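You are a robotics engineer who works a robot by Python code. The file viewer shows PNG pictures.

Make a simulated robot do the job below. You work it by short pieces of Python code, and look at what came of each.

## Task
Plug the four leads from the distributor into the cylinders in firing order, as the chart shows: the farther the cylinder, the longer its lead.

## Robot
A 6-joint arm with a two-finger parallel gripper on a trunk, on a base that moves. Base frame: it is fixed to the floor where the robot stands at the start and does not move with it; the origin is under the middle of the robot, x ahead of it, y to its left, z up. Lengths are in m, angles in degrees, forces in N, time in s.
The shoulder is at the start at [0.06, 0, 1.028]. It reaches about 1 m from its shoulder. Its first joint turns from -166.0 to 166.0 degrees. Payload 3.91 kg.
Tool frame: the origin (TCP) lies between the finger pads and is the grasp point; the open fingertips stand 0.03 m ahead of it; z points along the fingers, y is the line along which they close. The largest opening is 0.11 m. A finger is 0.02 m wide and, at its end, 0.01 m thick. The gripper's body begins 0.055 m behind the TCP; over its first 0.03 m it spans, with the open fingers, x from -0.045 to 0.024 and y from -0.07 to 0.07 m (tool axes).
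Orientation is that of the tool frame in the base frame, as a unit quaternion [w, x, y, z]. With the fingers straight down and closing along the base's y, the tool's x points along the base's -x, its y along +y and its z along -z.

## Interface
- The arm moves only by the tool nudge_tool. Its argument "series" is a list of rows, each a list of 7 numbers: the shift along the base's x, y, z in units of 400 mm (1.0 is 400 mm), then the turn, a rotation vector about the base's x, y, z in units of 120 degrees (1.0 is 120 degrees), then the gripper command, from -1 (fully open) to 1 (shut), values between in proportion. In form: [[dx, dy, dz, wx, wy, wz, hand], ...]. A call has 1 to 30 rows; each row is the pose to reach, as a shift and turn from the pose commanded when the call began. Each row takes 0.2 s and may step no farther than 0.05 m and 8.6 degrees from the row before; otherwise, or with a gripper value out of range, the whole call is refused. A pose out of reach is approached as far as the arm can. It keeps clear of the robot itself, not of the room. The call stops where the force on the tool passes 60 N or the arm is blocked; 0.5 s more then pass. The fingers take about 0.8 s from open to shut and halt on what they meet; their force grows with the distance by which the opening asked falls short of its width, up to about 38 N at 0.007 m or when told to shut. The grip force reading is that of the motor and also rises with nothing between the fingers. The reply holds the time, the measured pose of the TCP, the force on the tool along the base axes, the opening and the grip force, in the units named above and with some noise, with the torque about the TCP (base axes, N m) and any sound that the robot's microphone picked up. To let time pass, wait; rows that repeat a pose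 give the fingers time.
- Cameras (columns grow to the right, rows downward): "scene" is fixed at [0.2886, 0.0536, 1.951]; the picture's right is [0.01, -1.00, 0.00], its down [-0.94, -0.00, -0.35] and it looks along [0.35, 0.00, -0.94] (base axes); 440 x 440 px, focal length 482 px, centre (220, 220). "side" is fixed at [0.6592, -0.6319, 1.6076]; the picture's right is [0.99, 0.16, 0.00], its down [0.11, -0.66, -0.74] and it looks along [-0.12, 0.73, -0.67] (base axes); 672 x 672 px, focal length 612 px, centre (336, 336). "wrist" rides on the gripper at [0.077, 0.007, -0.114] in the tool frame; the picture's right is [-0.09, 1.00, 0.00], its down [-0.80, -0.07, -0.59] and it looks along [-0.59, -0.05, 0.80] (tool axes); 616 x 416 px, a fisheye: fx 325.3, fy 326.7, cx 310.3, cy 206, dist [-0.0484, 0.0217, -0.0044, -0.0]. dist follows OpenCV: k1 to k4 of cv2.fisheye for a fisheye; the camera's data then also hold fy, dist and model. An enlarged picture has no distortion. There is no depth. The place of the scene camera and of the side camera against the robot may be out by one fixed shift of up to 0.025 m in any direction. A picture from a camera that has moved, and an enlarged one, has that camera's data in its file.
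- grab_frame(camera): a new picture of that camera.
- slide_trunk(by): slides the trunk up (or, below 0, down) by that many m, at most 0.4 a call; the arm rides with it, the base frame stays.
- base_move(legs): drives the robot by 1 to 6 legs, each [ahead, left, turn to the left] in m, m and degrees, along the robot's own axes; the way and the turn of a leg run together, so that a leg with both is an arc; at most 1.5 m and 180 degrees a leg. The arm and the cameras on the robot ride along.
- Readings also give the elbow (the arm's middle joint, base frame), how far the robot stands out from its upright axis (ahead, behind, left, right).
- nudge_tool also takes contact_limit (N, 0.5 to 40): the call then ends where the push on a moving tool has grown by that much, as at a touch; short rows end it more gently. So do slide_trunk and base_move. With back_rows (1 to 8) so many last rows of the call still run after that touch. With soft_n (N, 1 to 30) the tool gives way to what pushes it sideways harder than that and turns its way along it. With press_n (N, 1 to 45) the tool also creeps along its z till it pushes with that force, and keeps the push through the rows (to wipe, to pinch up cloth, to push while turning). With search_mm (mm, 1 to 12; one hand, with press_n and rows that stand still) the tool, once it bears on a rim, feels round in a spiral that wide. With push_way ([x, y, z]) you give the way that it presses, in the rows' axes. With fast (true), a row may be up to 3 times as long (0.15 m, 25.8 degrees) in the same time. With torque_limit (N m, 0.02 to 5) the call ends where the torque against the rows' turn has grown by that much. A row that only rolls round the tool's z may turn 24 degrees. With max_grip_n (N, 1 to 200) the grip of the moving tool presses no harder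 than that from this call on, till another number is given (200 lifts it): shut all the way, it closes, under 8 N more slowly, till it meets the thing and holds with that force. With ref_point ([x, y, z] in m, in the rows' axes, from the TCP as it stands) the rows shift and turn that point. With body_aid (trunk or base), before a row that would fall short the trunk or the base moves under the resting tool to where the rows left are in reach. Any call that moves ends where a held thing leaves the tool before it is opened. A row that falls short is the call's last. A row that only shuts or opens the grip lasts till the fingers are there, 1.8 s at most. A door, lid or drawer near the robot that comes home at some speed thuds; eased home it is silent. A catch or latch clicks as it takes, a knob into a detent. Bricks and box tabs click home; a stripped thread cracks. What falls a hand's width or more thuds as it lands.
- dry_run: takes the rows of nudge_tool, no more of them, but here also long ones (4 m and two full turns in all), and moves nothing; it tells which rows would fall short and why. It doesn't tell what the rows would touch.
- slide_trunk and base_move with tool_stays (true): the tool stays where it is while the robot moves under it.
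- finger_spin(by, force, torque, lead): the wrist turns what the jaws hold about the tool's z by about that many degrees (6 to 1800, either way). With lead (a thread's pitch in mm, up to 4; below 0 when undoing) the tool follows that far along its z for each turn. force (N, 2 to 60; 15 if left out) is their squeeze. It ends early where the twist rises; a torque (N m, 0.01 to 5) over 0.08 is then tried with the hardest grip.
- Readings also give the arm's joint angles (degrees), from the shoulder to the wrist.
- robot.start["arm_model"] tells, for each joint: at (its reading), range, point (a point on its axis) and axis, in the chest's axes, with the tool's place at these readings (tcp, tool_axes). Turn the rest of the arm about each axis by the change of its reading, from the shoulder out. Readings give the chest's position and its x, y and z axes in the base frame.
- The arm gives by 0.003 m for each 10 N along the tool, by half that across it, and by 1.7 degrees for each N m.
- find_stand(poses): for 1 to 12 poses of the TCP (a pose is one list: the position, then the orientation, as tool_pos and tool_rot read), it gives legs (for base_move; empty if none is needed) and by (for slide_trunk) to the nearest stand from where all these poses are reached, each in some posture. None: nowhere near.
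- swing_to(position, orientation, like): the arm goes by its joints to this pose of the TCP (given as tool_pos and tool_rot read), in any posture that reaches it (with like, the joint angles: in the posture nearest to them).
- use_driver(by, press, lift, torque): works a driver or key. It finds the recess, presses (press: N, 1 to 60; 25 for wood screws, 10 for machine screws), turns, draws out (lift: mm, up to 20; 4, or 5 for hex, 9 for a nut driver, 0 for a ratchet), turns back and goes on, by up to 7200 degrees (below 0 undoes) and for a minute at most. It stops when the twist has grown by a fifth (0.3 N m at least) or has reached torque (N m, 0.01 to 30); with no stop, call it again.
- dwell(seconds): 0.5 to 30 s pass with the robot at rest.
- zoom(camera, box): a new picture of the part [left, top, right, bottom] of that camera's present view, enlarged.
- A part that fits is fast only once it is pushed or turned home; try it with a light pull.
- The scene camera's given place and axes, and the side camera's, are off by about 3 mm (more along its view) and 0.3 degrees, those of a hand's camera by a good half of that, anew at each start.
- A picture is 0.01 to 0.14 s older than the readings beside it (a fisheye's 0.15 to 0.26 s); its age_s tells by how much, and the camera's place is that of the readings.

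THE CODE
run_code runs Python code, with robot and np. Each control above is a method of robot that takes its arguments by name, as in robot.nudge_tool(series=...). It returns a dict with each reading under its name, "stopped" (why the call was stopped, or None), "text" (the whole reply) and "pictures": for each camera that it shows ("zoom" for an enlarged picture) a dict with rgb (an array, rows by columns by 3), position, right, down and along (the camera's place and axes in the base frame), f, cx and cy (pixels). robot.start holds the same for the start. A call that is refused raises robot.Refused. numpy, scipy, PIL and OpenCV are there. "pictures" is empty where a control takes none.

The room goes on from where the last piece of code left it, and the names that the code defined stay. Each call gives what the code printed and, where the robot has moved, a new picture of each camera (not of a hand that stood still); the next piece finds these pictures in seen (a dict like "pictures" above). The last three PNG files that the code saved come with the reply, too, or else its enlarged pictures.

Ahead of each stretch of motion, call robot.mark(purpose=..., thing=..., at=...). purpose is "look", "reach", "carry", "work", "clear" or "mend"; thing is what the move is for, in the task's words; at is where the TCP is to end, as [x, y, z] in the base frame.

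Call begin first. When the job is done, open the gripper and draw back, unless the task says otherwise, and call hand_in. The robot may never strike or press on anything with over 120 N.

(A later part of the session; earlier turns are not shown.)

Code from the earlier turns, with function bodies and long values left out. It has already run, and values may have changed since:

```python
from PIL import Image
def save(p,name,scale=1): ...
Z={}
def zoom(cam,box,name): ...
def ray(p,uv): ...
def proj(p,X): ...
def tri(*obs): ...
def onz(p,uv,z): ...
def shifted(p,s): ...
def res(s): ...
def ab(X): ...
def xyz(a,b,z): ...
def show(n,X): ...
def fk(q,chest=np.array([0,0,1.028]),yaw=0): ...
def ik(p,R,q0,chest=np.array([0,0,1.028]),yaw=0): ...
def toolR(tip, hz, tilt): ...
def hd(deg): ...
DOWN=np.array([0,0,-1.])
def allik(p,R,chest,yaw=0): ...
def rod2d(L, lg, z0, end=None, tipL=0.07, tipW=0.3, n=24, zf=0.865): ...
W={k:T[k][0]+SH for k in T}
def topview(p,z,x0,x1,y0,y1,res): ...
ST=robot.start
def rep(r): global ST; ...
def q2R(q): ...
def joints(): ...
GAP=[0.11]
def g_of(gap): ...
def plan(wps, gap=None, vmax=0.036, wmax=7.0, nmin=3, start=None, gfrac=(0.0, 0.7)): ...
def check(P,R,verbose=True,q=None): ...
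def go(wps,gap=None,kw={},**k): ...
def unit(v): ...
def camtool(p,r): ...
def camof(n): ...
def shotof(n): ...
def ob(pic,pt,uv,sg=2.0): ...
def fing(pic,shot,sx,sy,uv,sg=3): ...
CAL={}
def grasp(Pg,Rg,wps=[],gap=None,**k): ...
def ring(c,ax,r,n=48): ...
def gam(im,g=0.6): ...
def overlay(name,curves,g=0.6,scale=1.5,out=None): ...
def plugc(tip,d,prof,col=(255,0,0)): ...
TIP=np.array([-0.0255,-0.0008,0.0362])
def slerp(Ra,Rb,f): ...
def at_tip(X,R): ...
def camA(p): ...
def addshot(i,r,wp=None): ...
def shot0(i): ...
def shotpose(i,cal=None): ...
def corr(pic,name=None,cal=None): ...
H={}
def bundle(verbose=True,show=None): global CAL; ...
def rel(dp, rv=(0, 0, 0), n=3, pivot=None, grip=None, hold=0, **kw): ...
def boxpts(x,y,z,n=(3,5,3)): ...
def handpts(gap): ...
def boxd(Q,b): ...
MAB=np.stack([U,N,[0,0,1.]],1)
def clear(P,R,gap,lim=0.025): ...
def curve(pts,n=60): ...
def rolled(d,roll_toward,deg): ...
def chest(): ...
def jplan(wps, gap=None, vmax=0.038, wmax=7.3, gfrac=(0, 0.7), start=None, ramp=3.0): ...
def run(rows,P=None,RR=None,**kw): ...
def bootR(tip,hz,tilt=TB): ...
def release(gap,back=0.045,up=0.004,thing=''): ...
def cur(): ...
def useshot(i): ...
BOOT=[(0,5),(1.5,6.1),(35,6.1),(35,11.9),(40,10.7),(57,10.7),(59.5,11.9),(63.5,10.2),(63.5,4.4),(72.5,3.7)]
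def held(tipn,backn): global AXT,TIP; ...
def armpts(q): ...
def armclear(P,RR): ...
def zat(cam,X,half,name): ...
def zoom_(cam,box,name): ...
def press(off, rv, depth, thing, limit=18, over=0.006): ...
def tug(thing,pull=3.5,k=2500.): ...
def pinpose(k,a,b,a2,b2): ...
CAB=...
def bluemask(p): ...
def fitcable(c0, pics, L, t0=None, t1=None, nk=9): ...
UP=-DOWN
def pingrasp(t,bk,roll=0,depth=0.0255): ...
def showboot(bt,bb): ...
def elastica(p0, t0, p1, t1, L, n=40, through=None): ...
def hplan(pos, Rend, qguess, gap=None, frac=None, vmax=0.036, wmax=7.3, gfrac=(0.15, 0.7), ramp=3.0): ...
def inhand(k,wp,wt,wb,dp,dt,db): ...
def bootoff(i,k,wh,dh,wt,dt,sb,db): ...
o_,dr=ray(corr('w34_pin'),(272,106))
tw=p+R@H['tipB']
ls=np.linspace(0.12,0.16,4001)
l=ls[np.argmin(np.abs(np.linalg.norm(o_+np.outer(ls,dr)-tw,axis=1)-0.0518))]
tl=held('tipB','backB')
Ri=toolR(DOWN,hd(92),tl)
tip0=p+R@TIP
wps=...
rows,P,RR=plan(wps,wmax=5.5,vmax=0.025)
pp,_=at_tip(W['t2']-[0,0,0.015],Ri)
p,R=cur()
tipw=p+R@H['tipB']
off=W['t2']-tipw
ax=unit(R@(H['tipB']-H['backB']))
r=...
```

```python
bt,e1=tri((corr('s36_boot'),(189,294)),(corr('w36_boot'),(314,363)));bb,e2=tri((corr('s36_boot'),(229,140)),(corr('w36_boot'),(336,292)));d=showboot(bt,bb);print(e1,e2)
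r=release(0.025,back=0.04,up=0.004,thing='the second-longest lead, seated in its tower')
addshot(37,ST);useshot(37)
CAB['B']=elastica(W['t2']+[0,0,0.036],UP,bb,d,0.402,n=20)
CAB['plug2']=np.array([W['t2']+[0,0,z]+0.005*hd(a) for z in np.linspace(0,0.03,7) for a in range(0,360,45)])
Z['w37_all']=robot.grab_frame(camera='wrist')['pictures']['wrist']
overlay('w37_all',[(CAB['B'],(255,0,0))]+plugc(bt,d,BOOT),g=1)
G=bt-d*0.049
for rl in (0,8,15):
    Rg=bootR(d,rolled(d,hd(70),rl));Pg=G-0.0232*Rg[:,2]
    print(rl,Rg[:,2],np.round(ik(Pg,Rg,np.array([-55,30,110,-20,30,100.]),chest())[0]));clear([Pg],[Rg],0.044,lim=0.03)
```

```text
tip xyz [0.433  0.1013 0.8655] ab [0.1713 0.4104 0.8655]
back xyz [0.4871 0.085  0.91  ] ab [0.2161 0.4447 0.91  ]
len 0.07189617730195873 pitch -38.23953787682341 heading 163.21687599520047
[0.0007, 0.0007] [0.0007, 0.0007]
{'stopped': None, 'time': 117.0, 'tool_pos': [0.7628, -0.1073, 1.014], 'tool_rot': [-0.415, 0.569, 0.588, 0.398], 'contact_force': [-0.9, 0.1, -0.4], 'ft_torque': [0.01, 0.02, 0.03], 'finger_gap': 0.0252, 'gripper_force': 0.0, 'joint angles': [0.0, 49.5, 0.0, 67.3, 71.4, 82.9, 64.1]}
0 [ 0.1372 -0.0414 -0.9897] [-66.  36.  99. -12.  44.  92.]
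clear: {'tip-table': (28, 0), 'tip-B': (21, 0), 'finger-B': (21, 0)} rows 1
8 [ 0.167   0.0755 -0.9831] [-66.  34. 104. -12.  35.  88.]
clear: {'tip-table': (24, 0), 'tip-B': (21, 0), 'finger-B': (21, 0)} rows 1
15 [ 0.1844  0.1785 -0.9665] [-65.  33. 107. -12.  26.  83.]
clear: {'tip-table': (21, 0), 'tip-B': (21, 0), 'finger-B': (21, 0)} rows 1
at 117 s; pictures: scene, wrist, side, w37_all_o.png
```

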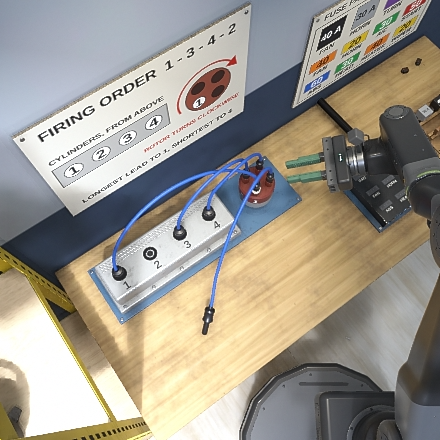

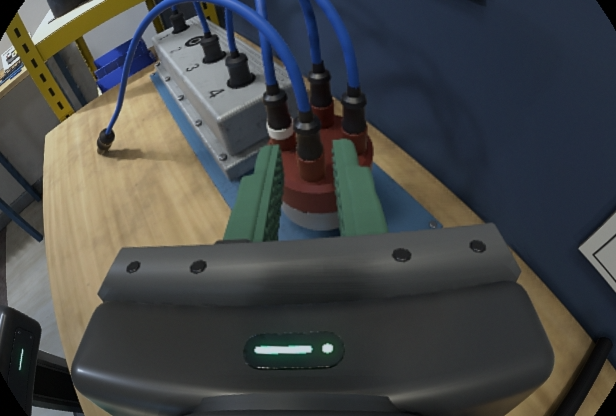

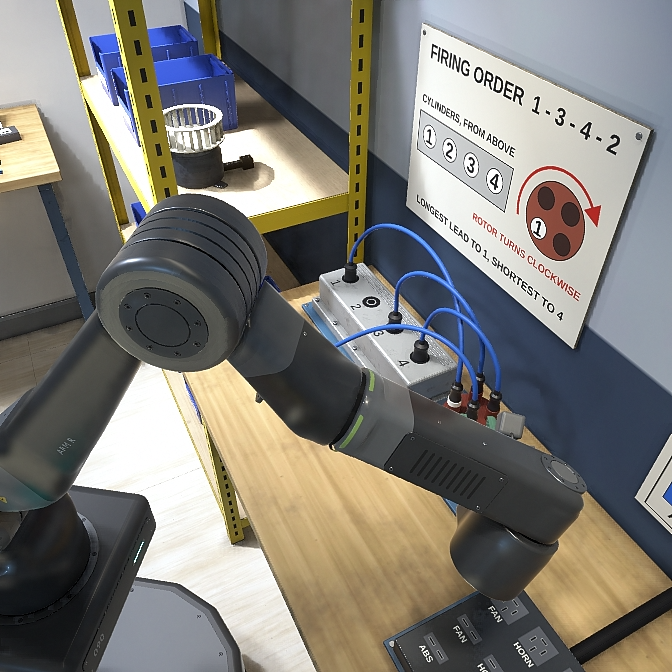

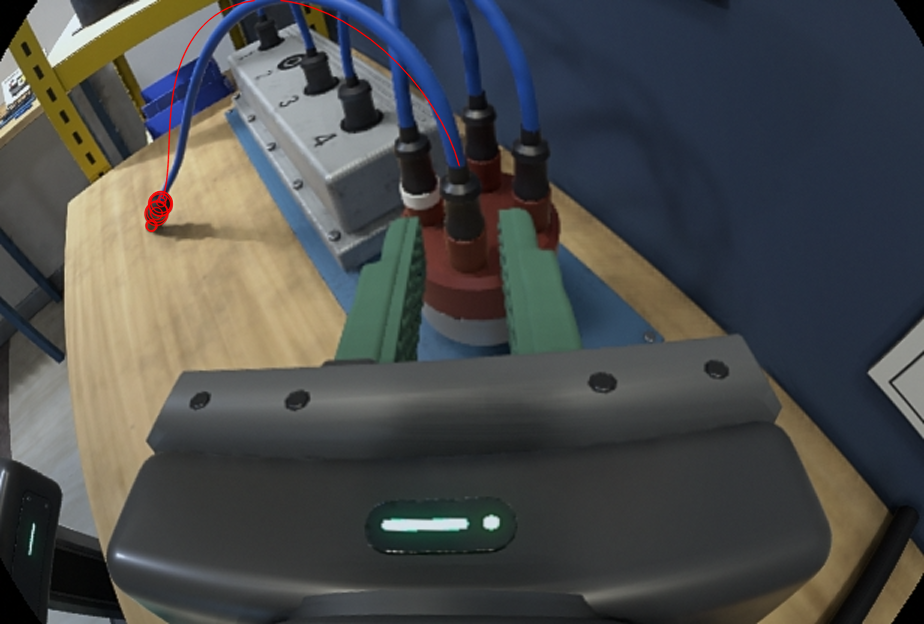

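```python
Rg=bootR(d,rolled(d,hd(70),4));Pg=G-0.0232*Rg[:,2];Ppre=Pg-0.055*Rg[:,2];show('pre',Ppre)
rows,P,RR=hplan([xyz(0.45,0.455,1.01),xyz(0.33,0.385,1.005),xyz(0.225,0.395,0.995),Ppre],Rg,[-68,30,103,-12,44,92],0.042,frac=[0.25,0.62,0.93,1])
check(P,RR);clear(P,RR,0.042,lim=0.05);armclear(P,RR);print(np.round(P@MAB,3)[::2])
```

```text
pre xyz [0.4579 0.0889 0.9731] ab [0.1959 0.4233 0.9731]
[[0, 48, 69, 70, 83, 64, 0], [-2, 46, 72, 66, 83, 65, 0], [-4, 43, 75, 60, 82, 65, 0], [-6, 39, 79, 54, 81, 66, 0], [-10, 36, 82, 48, 80, 67, 0], [-14, 34, 85, 43, 78, 68, 0], [-18, 31, 88, 38, 76, 69, 0], [-23, 29, 91, 33, 73, 71, 0], [-28, 26, 93, 28, 70, 73, 0], [-34, 24, 95, 23, 68, 76, 0], [-40, 23, 97, 18, 65, 78, 0], [-46, 22, 99, 13, 63, 81, 0], [-51, 21, 100, 8, 60, 84, 0], [-57, 21, 101, 3, 58, 86, 0], [-61, 22, 101, -1, 55, 87, 0], [-65, 25, 101, -6, 52, 88, 0], [-67, 27, 100, -9, 49, 89, 0], [-67, 29, 99, -11, 48, 89, 0]] [-67, 29, 99, -11, 48, 89, 0] max step [6. 3. 4. 6. 3. 3.]
clear: {'tip-dist': (40, 1), 'tip-towers': (30, 1), 'tip-plug4': (46, 0), 'tip-D': (50, 0), 'tip-B': (25, 1), 'tip-plug2': (22, 1), 'finger-B': (45, 1), 'finger-plug2': (42, 1), 'body-B': (50, 11)} rows 18
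arm: {}
[[0.526 0.545 1.014]
 [0.491 0.5   1.012]
 [0.45  0.455 1.01 ]
 [0.409 0.421 1.007]
 [0.368 0.398 1.005]
 [0.323 0.384 1.005]
 [0.281 0.38  1.005]
 [0.24  0.388 1.   ]
 [0.202 0.416 0.979]]
at 117 s; pictures: none, as the robot has not moved
```

```python
robot.mark(purpose='reach',thing='the second-longest lead, boot end',at=Pg.tolist())
r=run(rows+[rows[-1]],P,RR)
addshot(38,ST);useshot(38)
zat('wrist',0.5*(bt+bb),70,'w38_boot');zat('side',0.5*(bt+bb),50,'d38_boot')
overlay('w38_boot',plugc(bt,d,BOOT),g=0.8);overlay('d38_boot',plugc(bt,d,BOOT),g=0.8);
```

```text
{'stopped': None, 'time': 121.9, 'tool_pos': [0.4592, 0.0898, 0.971], 'tool_rot': [0.074, 0.127, 0.989, 0.018], 'contact_force': [0.8, 0.1, 0.7], 'ft_torque': [0.01, 0.0, 0.02], 'finger_gap': 0.0423, 'gripper_force': 0.0, 'joint angles': [-66.8, 29.1, 0.0, 99.4, -10.2, 47.5, 88.1]}
err mm [ 1.3  0.9 -2.1] deg [ 0.01  0.14 -0.1 ]
at 122 s; pictures: scene, wrist, side, d38_boot.png, w38_boot_o.png, d38_boot_o.png
```

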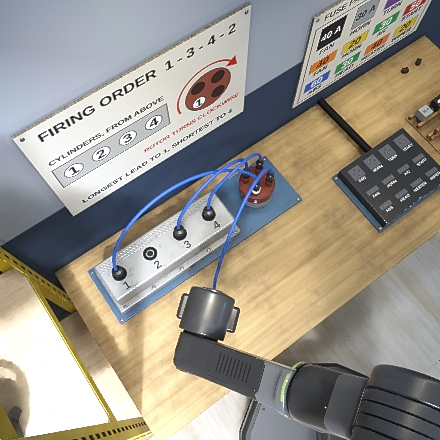

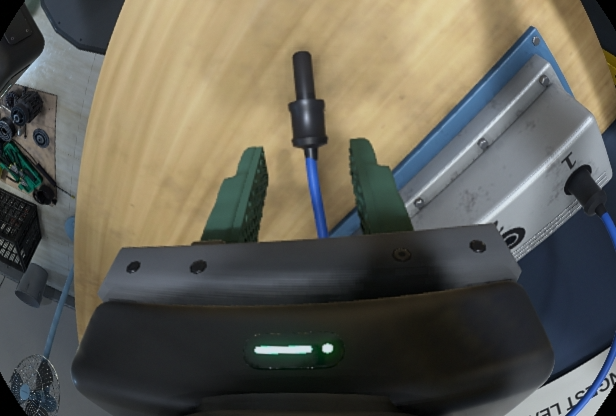

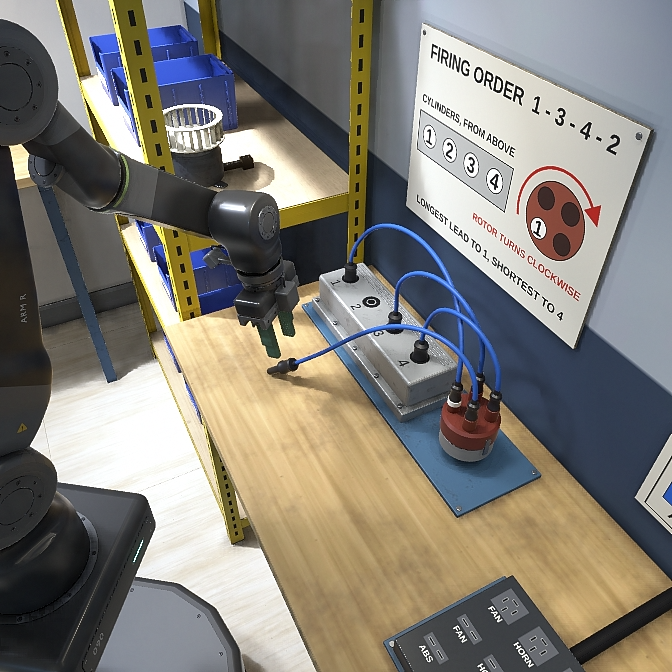

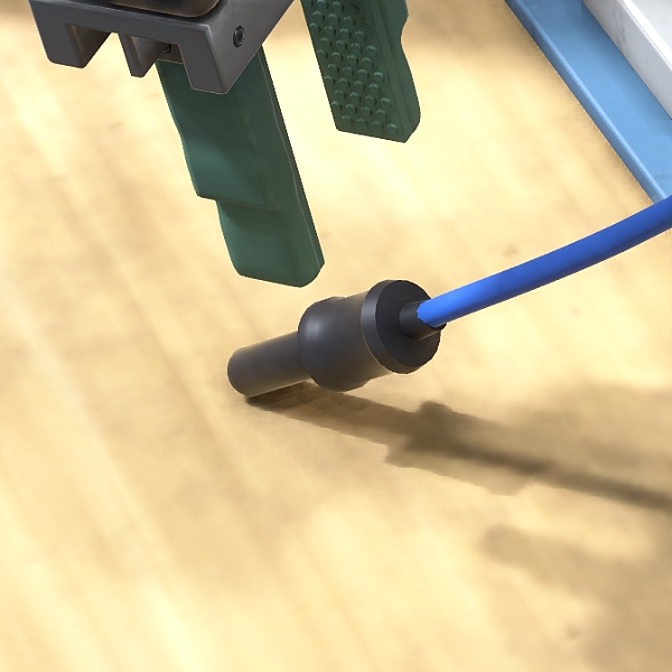

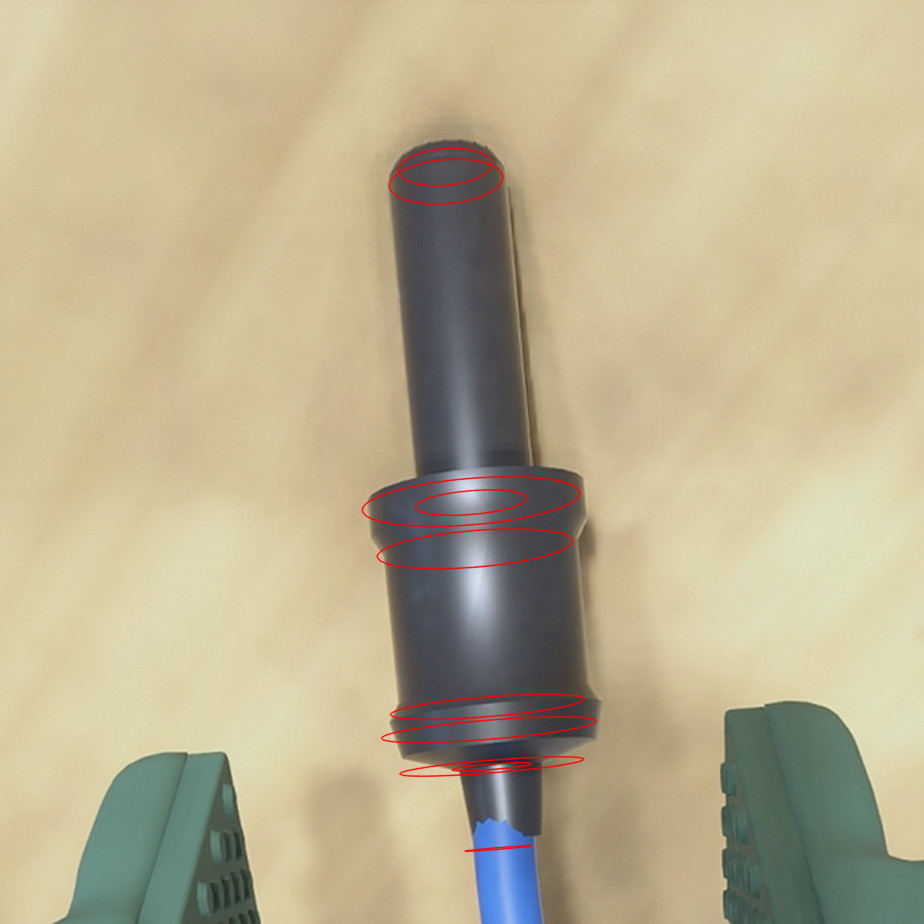

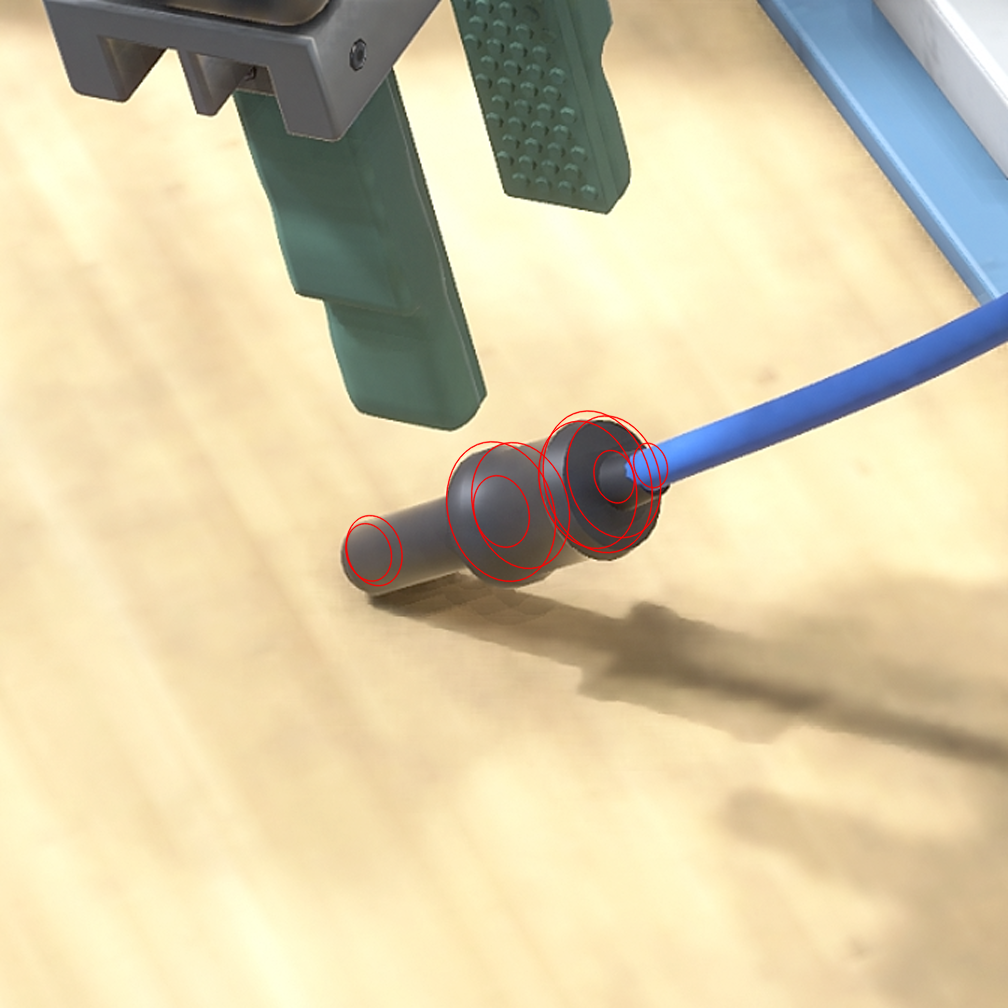

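```python
bt,e1=tri((corr('w38_boot'),(298,106)),(corr('d38_boot'),(243,374)));bb,e2=tri((corr('w38_boot'),(338,558)),(corr('d38_boot'),(433,315)));d=showboot(bt,bb);print(e1,e2)
G=bt-d*0.0488
Rg=bootR(d,cur()[1][:,2]);Pg=G-0.0232*Rg[:,2];clear([Pg],[Rg],0.042,lim=0.03)
r=grasp(Pg,Rg)
addshot(39,ST);useshot(39)
zoom_('wrist',[230,55,380,225],'w39_boot');zat('side',0.5*(bt+bb),50,'d39_boot');
```

```text
tip xyz [0.4325 0.1015 0.8634] ab [0.1709 0.4101 0.8634]
back xyz [0.4874 0.0857 0.9083] ab [0.2158 0.4454 0.9083]
len 0.07267191314311164 pitch -38.143145010891715 heading 164.00196638790607
[0.0005, 0.0005] [0.0004, 0.0004]
clear: {'tip-table': (24, 0), 'tip-B': (20, 0), 'finger-B': (19, 0)} rows 1
{'stopped': None, 'time': 124.4, 'tool_pos': [0.4664, 0.09, 0.917], 'tool_rot': [0.078, 0.119, 0.99, 0.018], 'contact_force': [0.4, 0.6, 1.2], 'ft_torque': [0.03, 0.03, -0.05], 'finger_gap': 0.0222, 'gripper_force': 37.4, 'joint angles': [-66.1, 35.3, 0.0, 101.6, -12.5, 39.1, 89.2]}
err mm [ 0.5 -0.5  0.5]
at 124 s; pictures: scene, wrist, side, w39_boot.png, d39_boot.png
```

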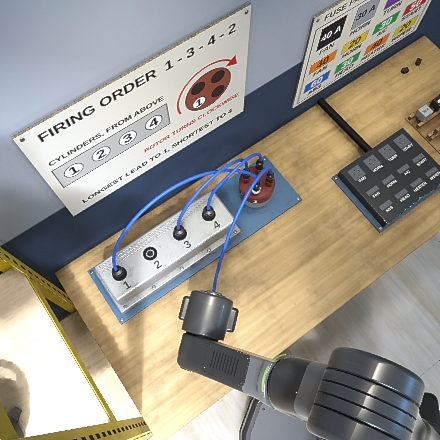

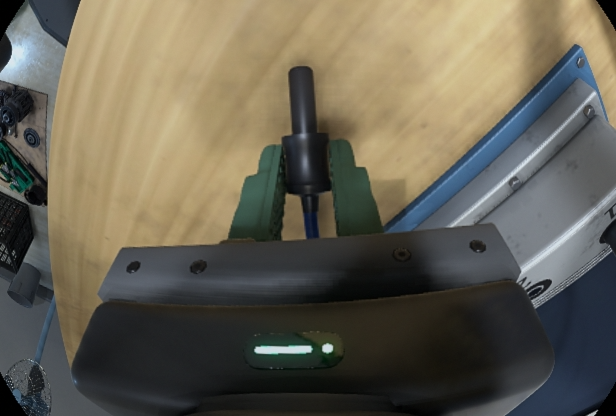

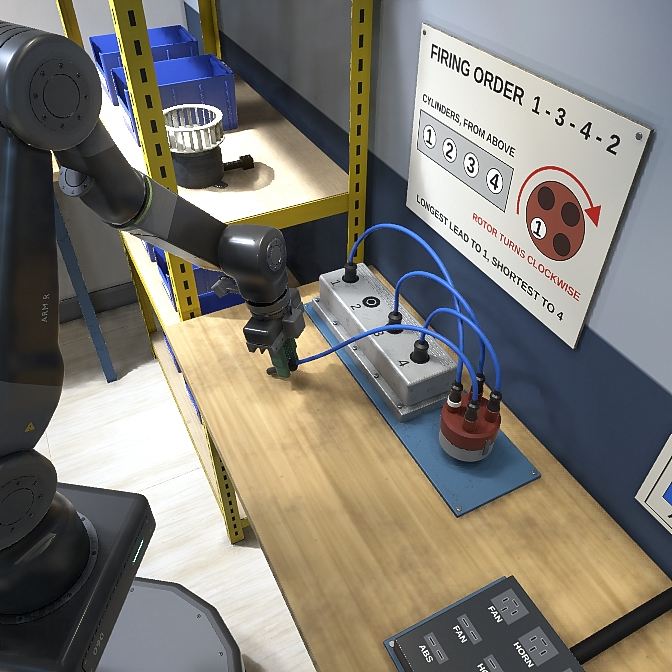

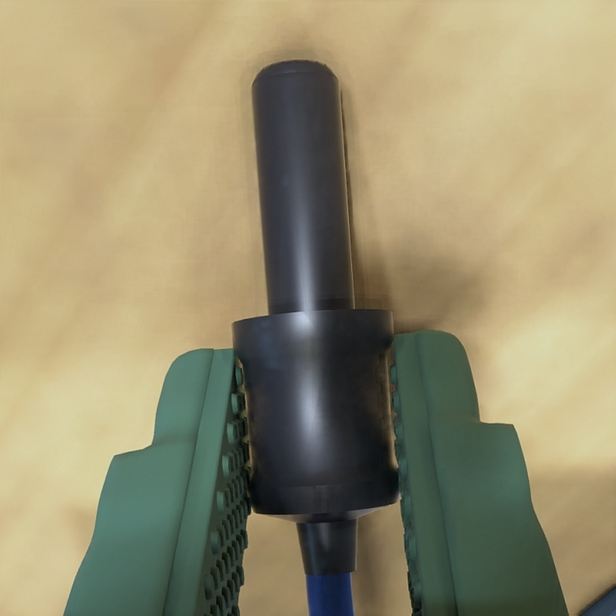

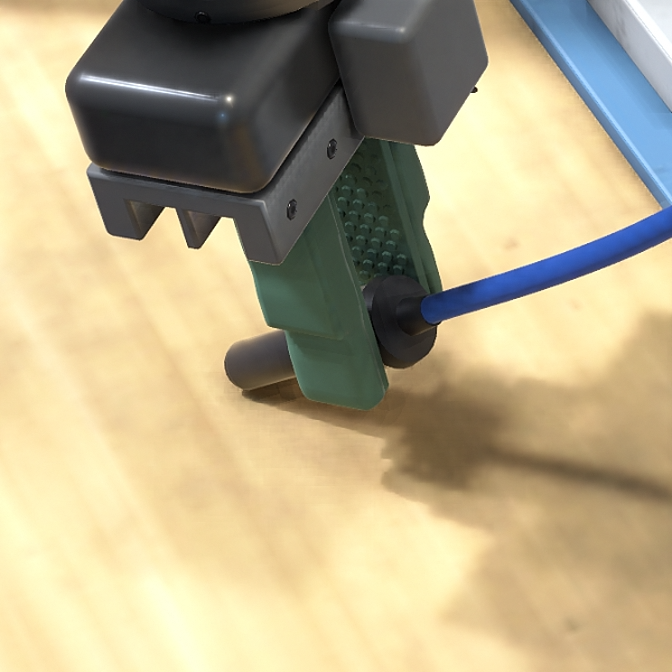

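```python
tl=inhand('Bb','w39_boot',(294,72),(330,574),'d39_boot',(240,366),(431,309))
BB=CAB.pop('B')
p,R=cur();tip0=p+R@TIP;GAP[0]=0
Ri=bootR(DOWN,hd(23),tl)
wps=[at_tip(tip0+xyz(0.003,0.012,0.035),slerp(R,Ri,0.18)),at_tip(xyz(0.178,0.52,0.957),slerp(R,Ri,0.72)),at_tip(W['c2']+xyz(0.0,-0.02,0.016),slerp(R,Ri,0.98)),at_tip(W['c2']+[0,0,0.008],Ri)]
rows,P,RR=plan(wps,wmax=5,vmax=0.022);check(P,RR);clear(P,RR,0.022,lim=0.045);armclear(P,RR)
pp,_=at_tip(W['c2']-[0,0,0.035],Ri);clear([pp],[Ri],0.034,lim=0.04);print(ik(pp,Ri,np.array([-60,44,103,-120,36,148.]),chest()))
print(np.array([ab(a+b@TIP) for a,b in zip(P,RR)]))
```

```text
[0.0437 0.0001 0.0473] [-0.0198 -0.0004  0.0119] 0.0727394830765612 29.155104268377833 [0.0002, 0.0002] [0.0001, 0.0001]
[[-66, 35, 102, -15, 39, 90, 0], [-67, 33, 103, -19, 39, 93, 0], [-69, 31, 104, -25, 38, 96, 0], [-70, 30, 106, -31, 38, 99, 0], [-70, 29, 106, -37, 37, 102, 0], [-70, 29, 107, -44, 37, 105, 0], [-70, 29, 107, -51, 36, 108, 0], [-70, 29, 107, -58, 36, 111, 0], [-69, 29, 107, -66, 35, 115, 0], [-68, 30, 108, -75, 34, 120, 0], [-66, 32, 108, -85, 34, 125, 0], [-65, 33, 107, -94, 34, 130, 0], [-63, 35, 106, -103, 35, 135, 0], [-62, 37, 104, -112, 36, 139, 0], [-61, 39, 103, -114, 36, 139, 0], [-60, 40, 102, -115, 36, 140, 0]] [-60, 40, 102, -115, 36, 140, 0] max step [ 2.  2.  2. 10.  1.  5.]
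clear: {'tip-table': (31, 0), 'tip-A': (40, 14), 'finger-A': (34, 15), 'body-A': (44, 15)} rows 16
arm: {}
clear: {'tip-head': (3, 0), 'tip-boot3': (38, 0), 'tip-boot1': (38, 0), 'finger-head': (13, 0), 'finger-A': (40, 0), 'finger-boot3': (38, 0), 'finger-boot1': (32, 0), 'body-head': (35, 0)} rows 1
(array([ -59.7416,   44.7162,  102.2496, -121.5551,   37.8291,  147.8264]), np.float64(3.4995664146861977e-16))
[[0.1713 0.4101 0.8696]
 [0.1722 0.413  0.8804]
 [0.1735 0.4186 0.8947]
 [0.1743 0.4256 0.9057]
 [0.1753 0.4354 0.9166]
 [0.1764 0.4476 0.9273]
 [0.1773 0.4617 0.9373]
 [0.1781 0.4773 0.9458]
 [0.1784 0.4938 0.9523]
 [0.1783 0.5108 0.9562]
 [0.1774 0.528  0.9572]
 [0.1746 0.5472 0.958 ]
 [0.1715 0.568  0.9589]
 [0.1696 0.5893 0.96  ]
 [0.1694 0.6024 0.9556]
 [0.1696 0.6092 0.952 ]]
at 124 s; pictures: none, as the robot has not moved
```

```python
robot.mark(purpose='carry',thing='the second-longest lead, boot into cylinder 2',at=pp.tolist())
r=run(rows+[rows[-1]],P,RR)
addshot(40,ST);useshot(40)
zat('wrist',W['c2']+[0,0,0.015],60,'w40_boot');zat('side',W['c2']+[0,0,0.03],50,'d40_boot');zat('scene',W['c2']+[0,0,0.03],40,'s40_boot');
```

```text
{'stopped': None, 'time': 128.2, 'tool_pos': [0.577, 0.2114, 1.0138], 'tool_rot': [0.494, -0.171, 0.846, 0.101], 'contact_force': [0.3, -0.1, -0.2], 'ft_torque': [0.06, 0.04, -0.01], 'finger_gap': 0.0222, 'gripper_force': 38.0, 'joint angles': [-60.3, 39.8, 0.0, 101.7, -114.3, 35.3, 139.5]}
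err mm [2.2 0.2 0.6] deg [ 0.    0.28 -0.08]
at 128 s; pictures: scene, wrist, side, w40_boot.png, d40_boot.png, s40_boot.png
```

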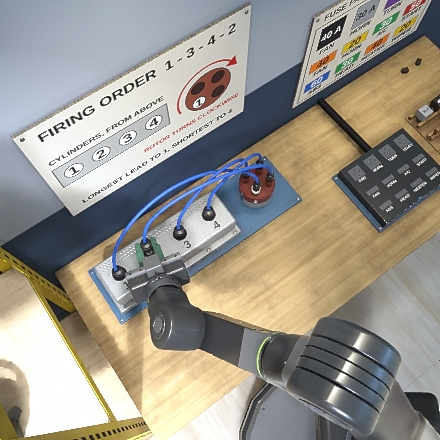

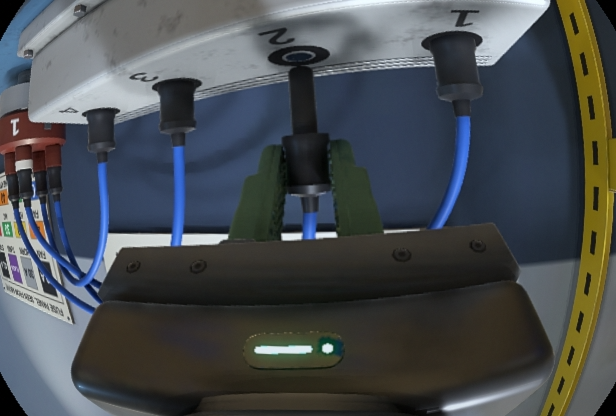

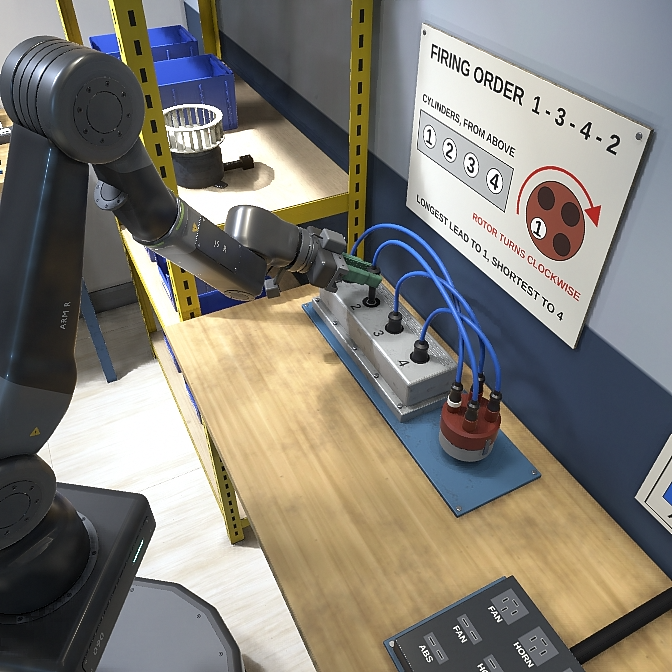

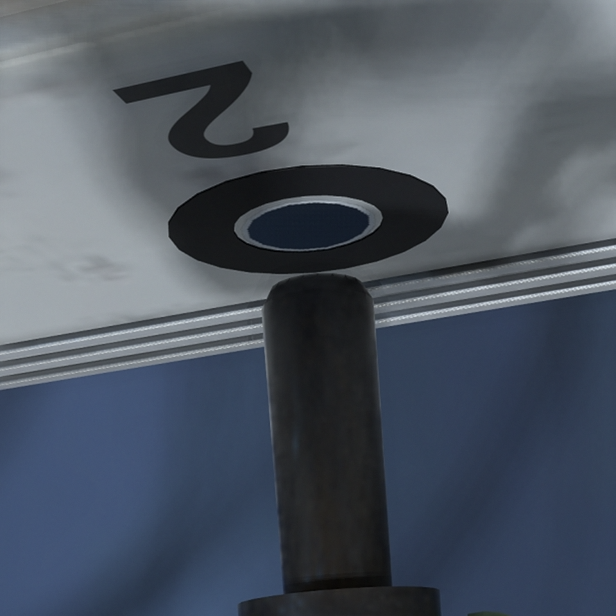

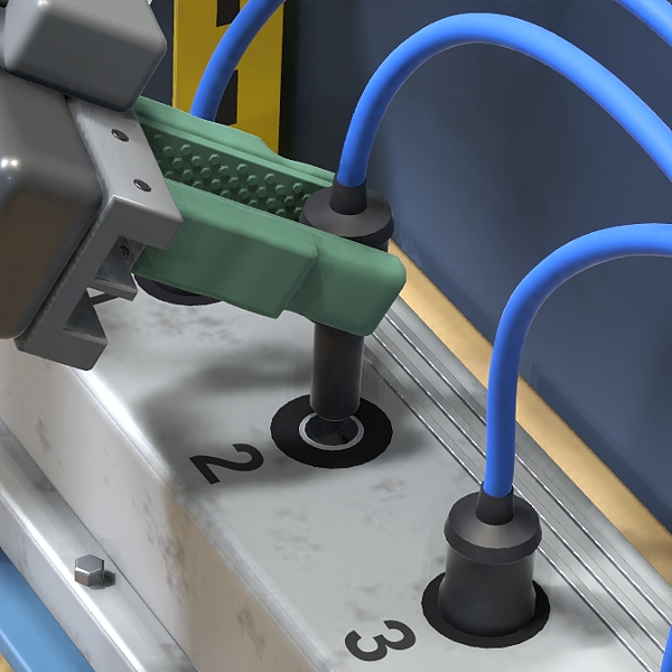

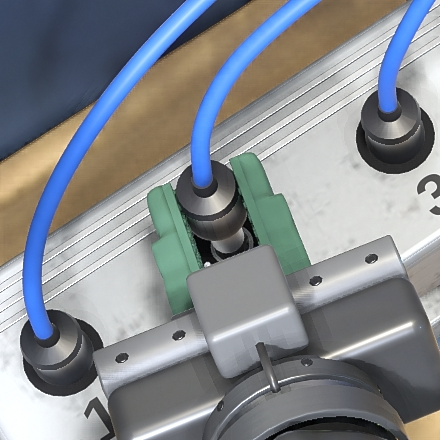

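```python
off,ax=bootoff(40,'c2',(309,223),(331.5,431),(317.5,290),(334.5,406),(202,180),(351,178))
assert np.hypot(*off[:2])<0.003
r=press(off,np.cross(ax,DOWN)*0.7,0.035,'press the second-longest lead\'s boot home in cylinder 2')
if 'snap' in r['text']:
    r=tug('light pull on the boot in cylinder 2')
addshot(41,ST);useshot(41)
zat('wrist',W['c2']+[0,0,0.01],60,'w41_boot');
```

```text
[0.5932 0.2189 0.9452] [0.5933 0.219  0.944 ] [0.0011, 0.0011] 
 [0.5936 0.2196 0.9525] [0.5944 0.2199 0.9526] [0.0008, 0.0008] 
 [0.5947 0.2194 1.0236] [0.0002, 0.0002] off [-0.0003 -0.0007 -0.0074] axis [-0.016   0.0028 -0.9999] [-0.0047  0.0001 -1.    ]
{'stopped': None, 'time': 130.8, 'tool_pos': [0.5756, 0.2099, 0.9712], 'tool_rot': [0.506, -0.171, 0.84, 0.102], 'contact_force': [2.2, -1.5, 15.8], 'ft_torque': [0.07, -0.29, -0.05], 'finger_gap': 0.0222, 'gripper_force': 38.3, 'joint angles': [-59.6, 44.9, 0.0, 102.5, -122.8, 39.0, 149.0]}
heard: snap
went [-0.0006 -0.0022 -0.0427] wanted [-0.0008 -0.0006 -0.0425]
{'stopped': None, 'time': 131.7, 'tool_pos': [0.5742, 0.2107, 0.9721], 'tool_rot': [0.498, -0.171, 0.844, 0.099], 'contact_force': [1.2, 0.4, -4.0], 'ft_torque': [0.01, -0.1, -0.02], 'finger_gap': 0.0222, 'gripper_force': 37.6, 'joint angles': [-59.6, 44.4, 0.0, 102.5, -121.6, 38.0, 147.8]}
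mean force: [1.64, 0.13, -3.18]
at 132 s; pictures: scene, wrist, side, w41_boot.png
```

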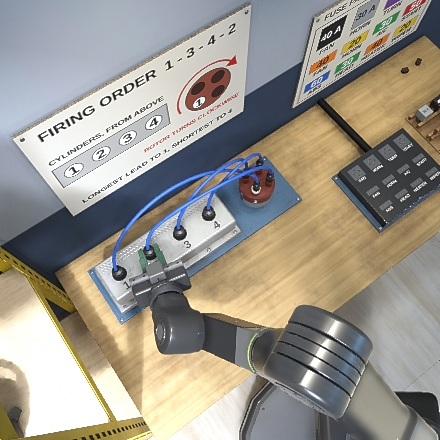

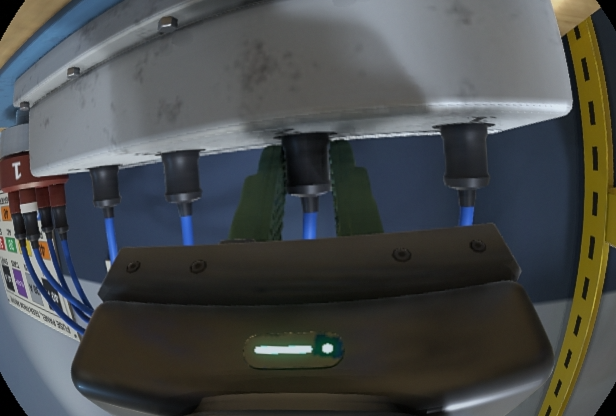

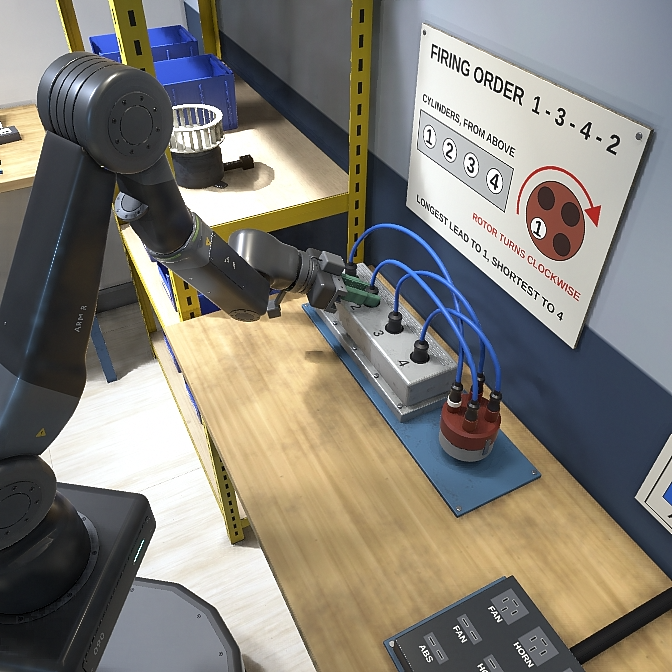

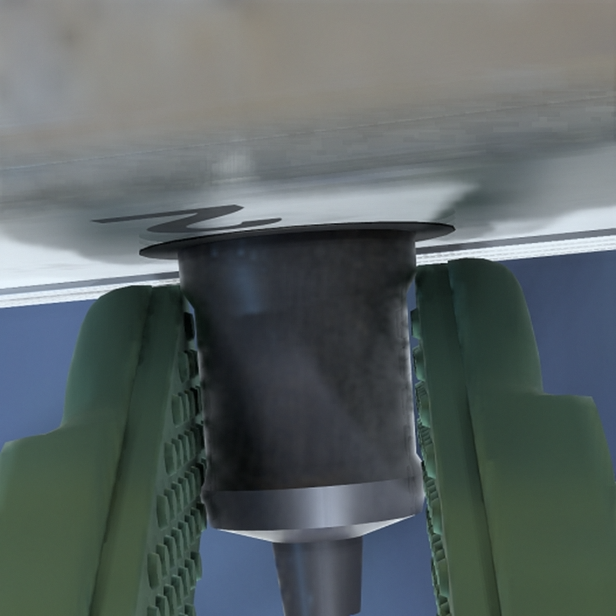

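```python
p,R=cur();GAP[0]=0.036
CAB['B']=elastica(W['t2']+[0,0,0.036],UP,W['c2']+[0,0,0.037],DOWN,0.402,n=20)
end=xyz(0.22,0.46,1.07)
rows,P,RR=plan([(p-0.05*R[:,2]+[0,0,0.004],R),(end,R)],0.11,vmax=0.03,gfrac=(0.5,1.0))
check(P,RR);clear(P[3:],RR[3:],0.07,lim=0.05);armclear(P,RR)
robot.mark(purpose='clear',thing='the four plugged leads',at=end.tolist())
r=run([[0,0,0,0,0,0,g_of(0.036)]]+rows+[rows[-1]],P,RR)
addshot(42,ST);useshot(42)
zoom_('side',[325,210,525,410],'d42_all');zoom_('side',[425,360,525,460],'d42_dist');zoom_('scene',[100,130,300,330],'s42_all');
```

```text
[[-61, 43, 104, -121, 39, 147, 0], [-62, 42, 106, -119, 39, 147, 0], [-64, 39, 108, -116, 40, 146, 0], [-65, 36, 111, -115, 40, 145, 0], [-65, 32, 113, -114, 40, 144, 0], [-65, 29, 116, -114, 39, 143, 0], [-64, 24, 119, -114, 39, 142, 0], [-62, 22, 122, -114, 38, 141, 0], [-62, 20, 123, -114, 37, 140, 0]] [-62, 20, 123, -114, 37, 140, 0] max step [2. 4. 3. 2. 1. 1.]
clear: {'tip-head': (47, 0), 'tip-A': (45, 0), 'tip-boot1': (48, 0)} rows 6
arm: {}
{'stopped': None, 'time': 134.6, 'tool_pos': [0.5012, 0.0921, 1.0692], 'tool_rot': [0.497, -0.175, 0.844, 0.101], 'contact_force': [-0.4, 0.6, -0.6], 'ft_torque': [0.02, 0.01, 0.0], 'finger_gap': 0.11, 'gripper_force': 0.1, 'joint angles': [-61.2, 19.9, 0.0, 122.4, -114.8, 36.4, 140.3]}
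err mm [-0.5  1.3 -0.8] deg [-0.1   0.04  0.49]
at 135 s; pictures: scene, wrist, side, d42_all.png, d42_dist.png, s42_all.png
```

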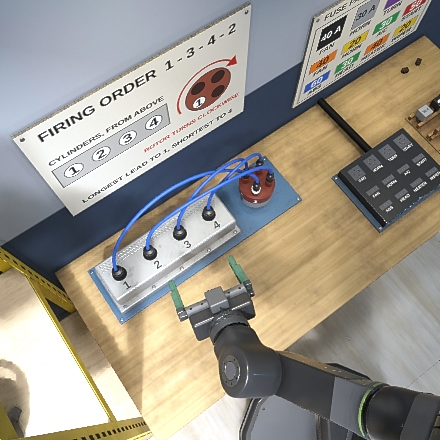

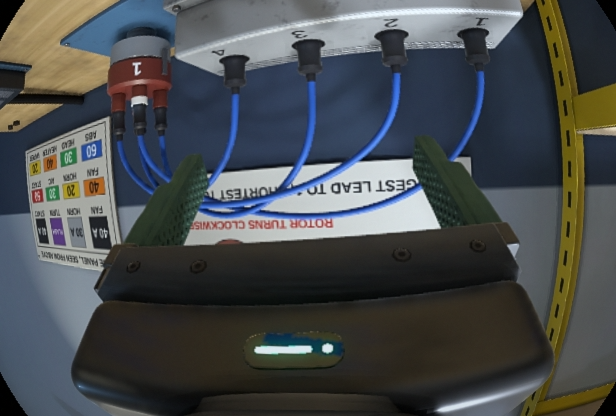

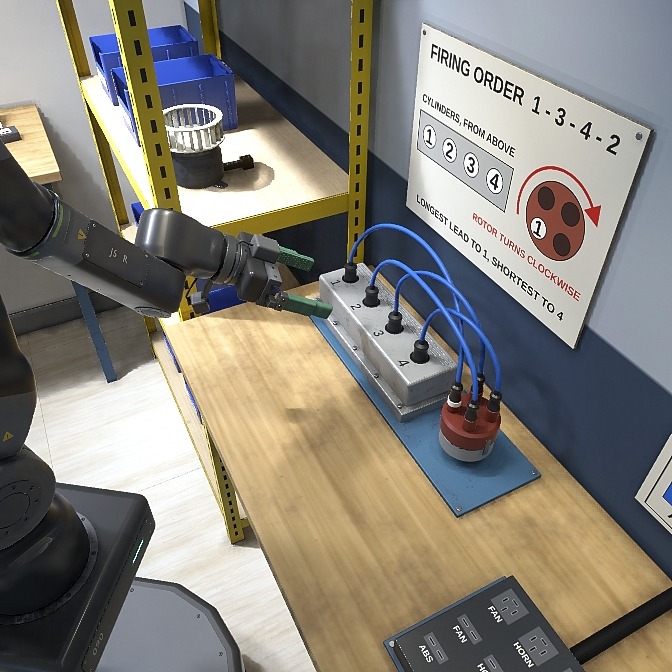

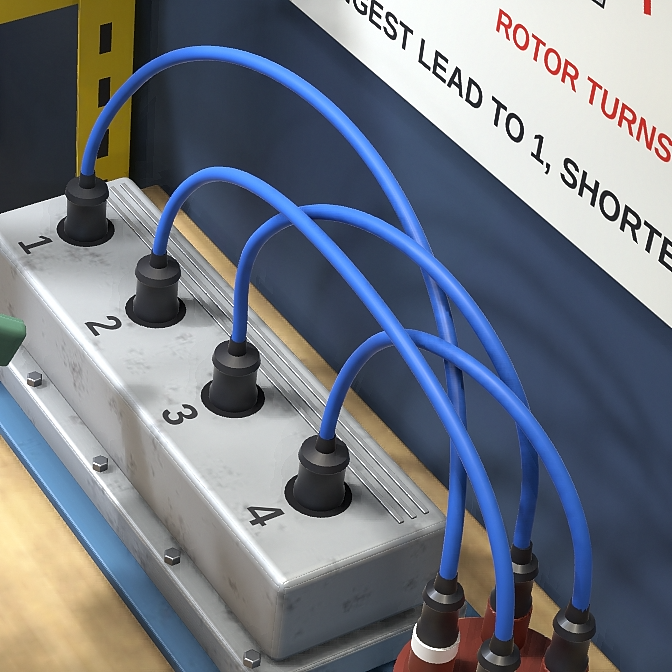

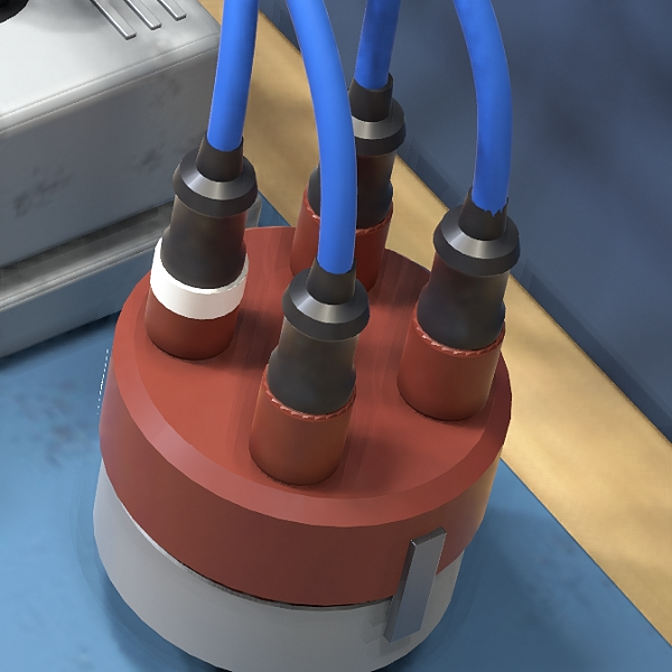

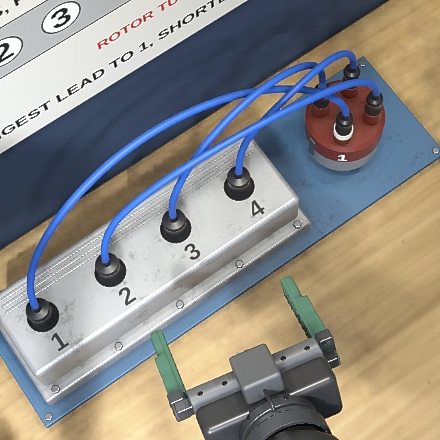

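```python
for n,box in (('w42_d',[95,55,195,155]),('w42_h',[205,0,505,130])):
    p=zoom_('wrist',box,n);Image.fromarray(gam(p['rgb'][::-1,::-1],0.7)).save(n+'.png')
```

```text
at 135 s; pictures: w42_d.png, w42_h.png
```

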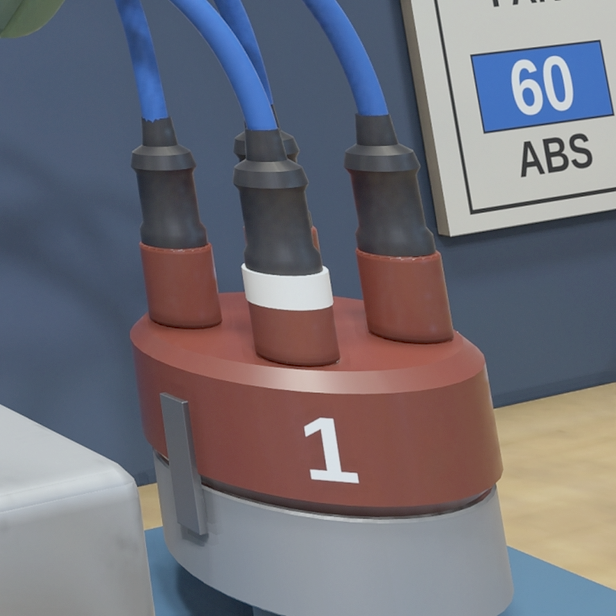

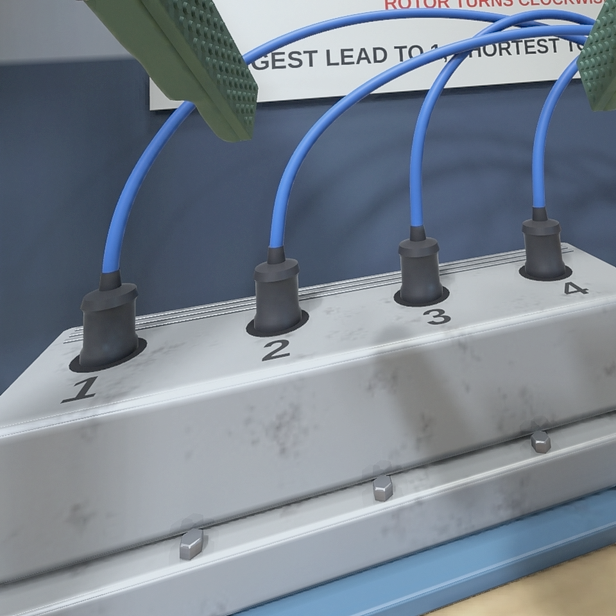

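Request:
hand_in()

```text
Handed in.
```

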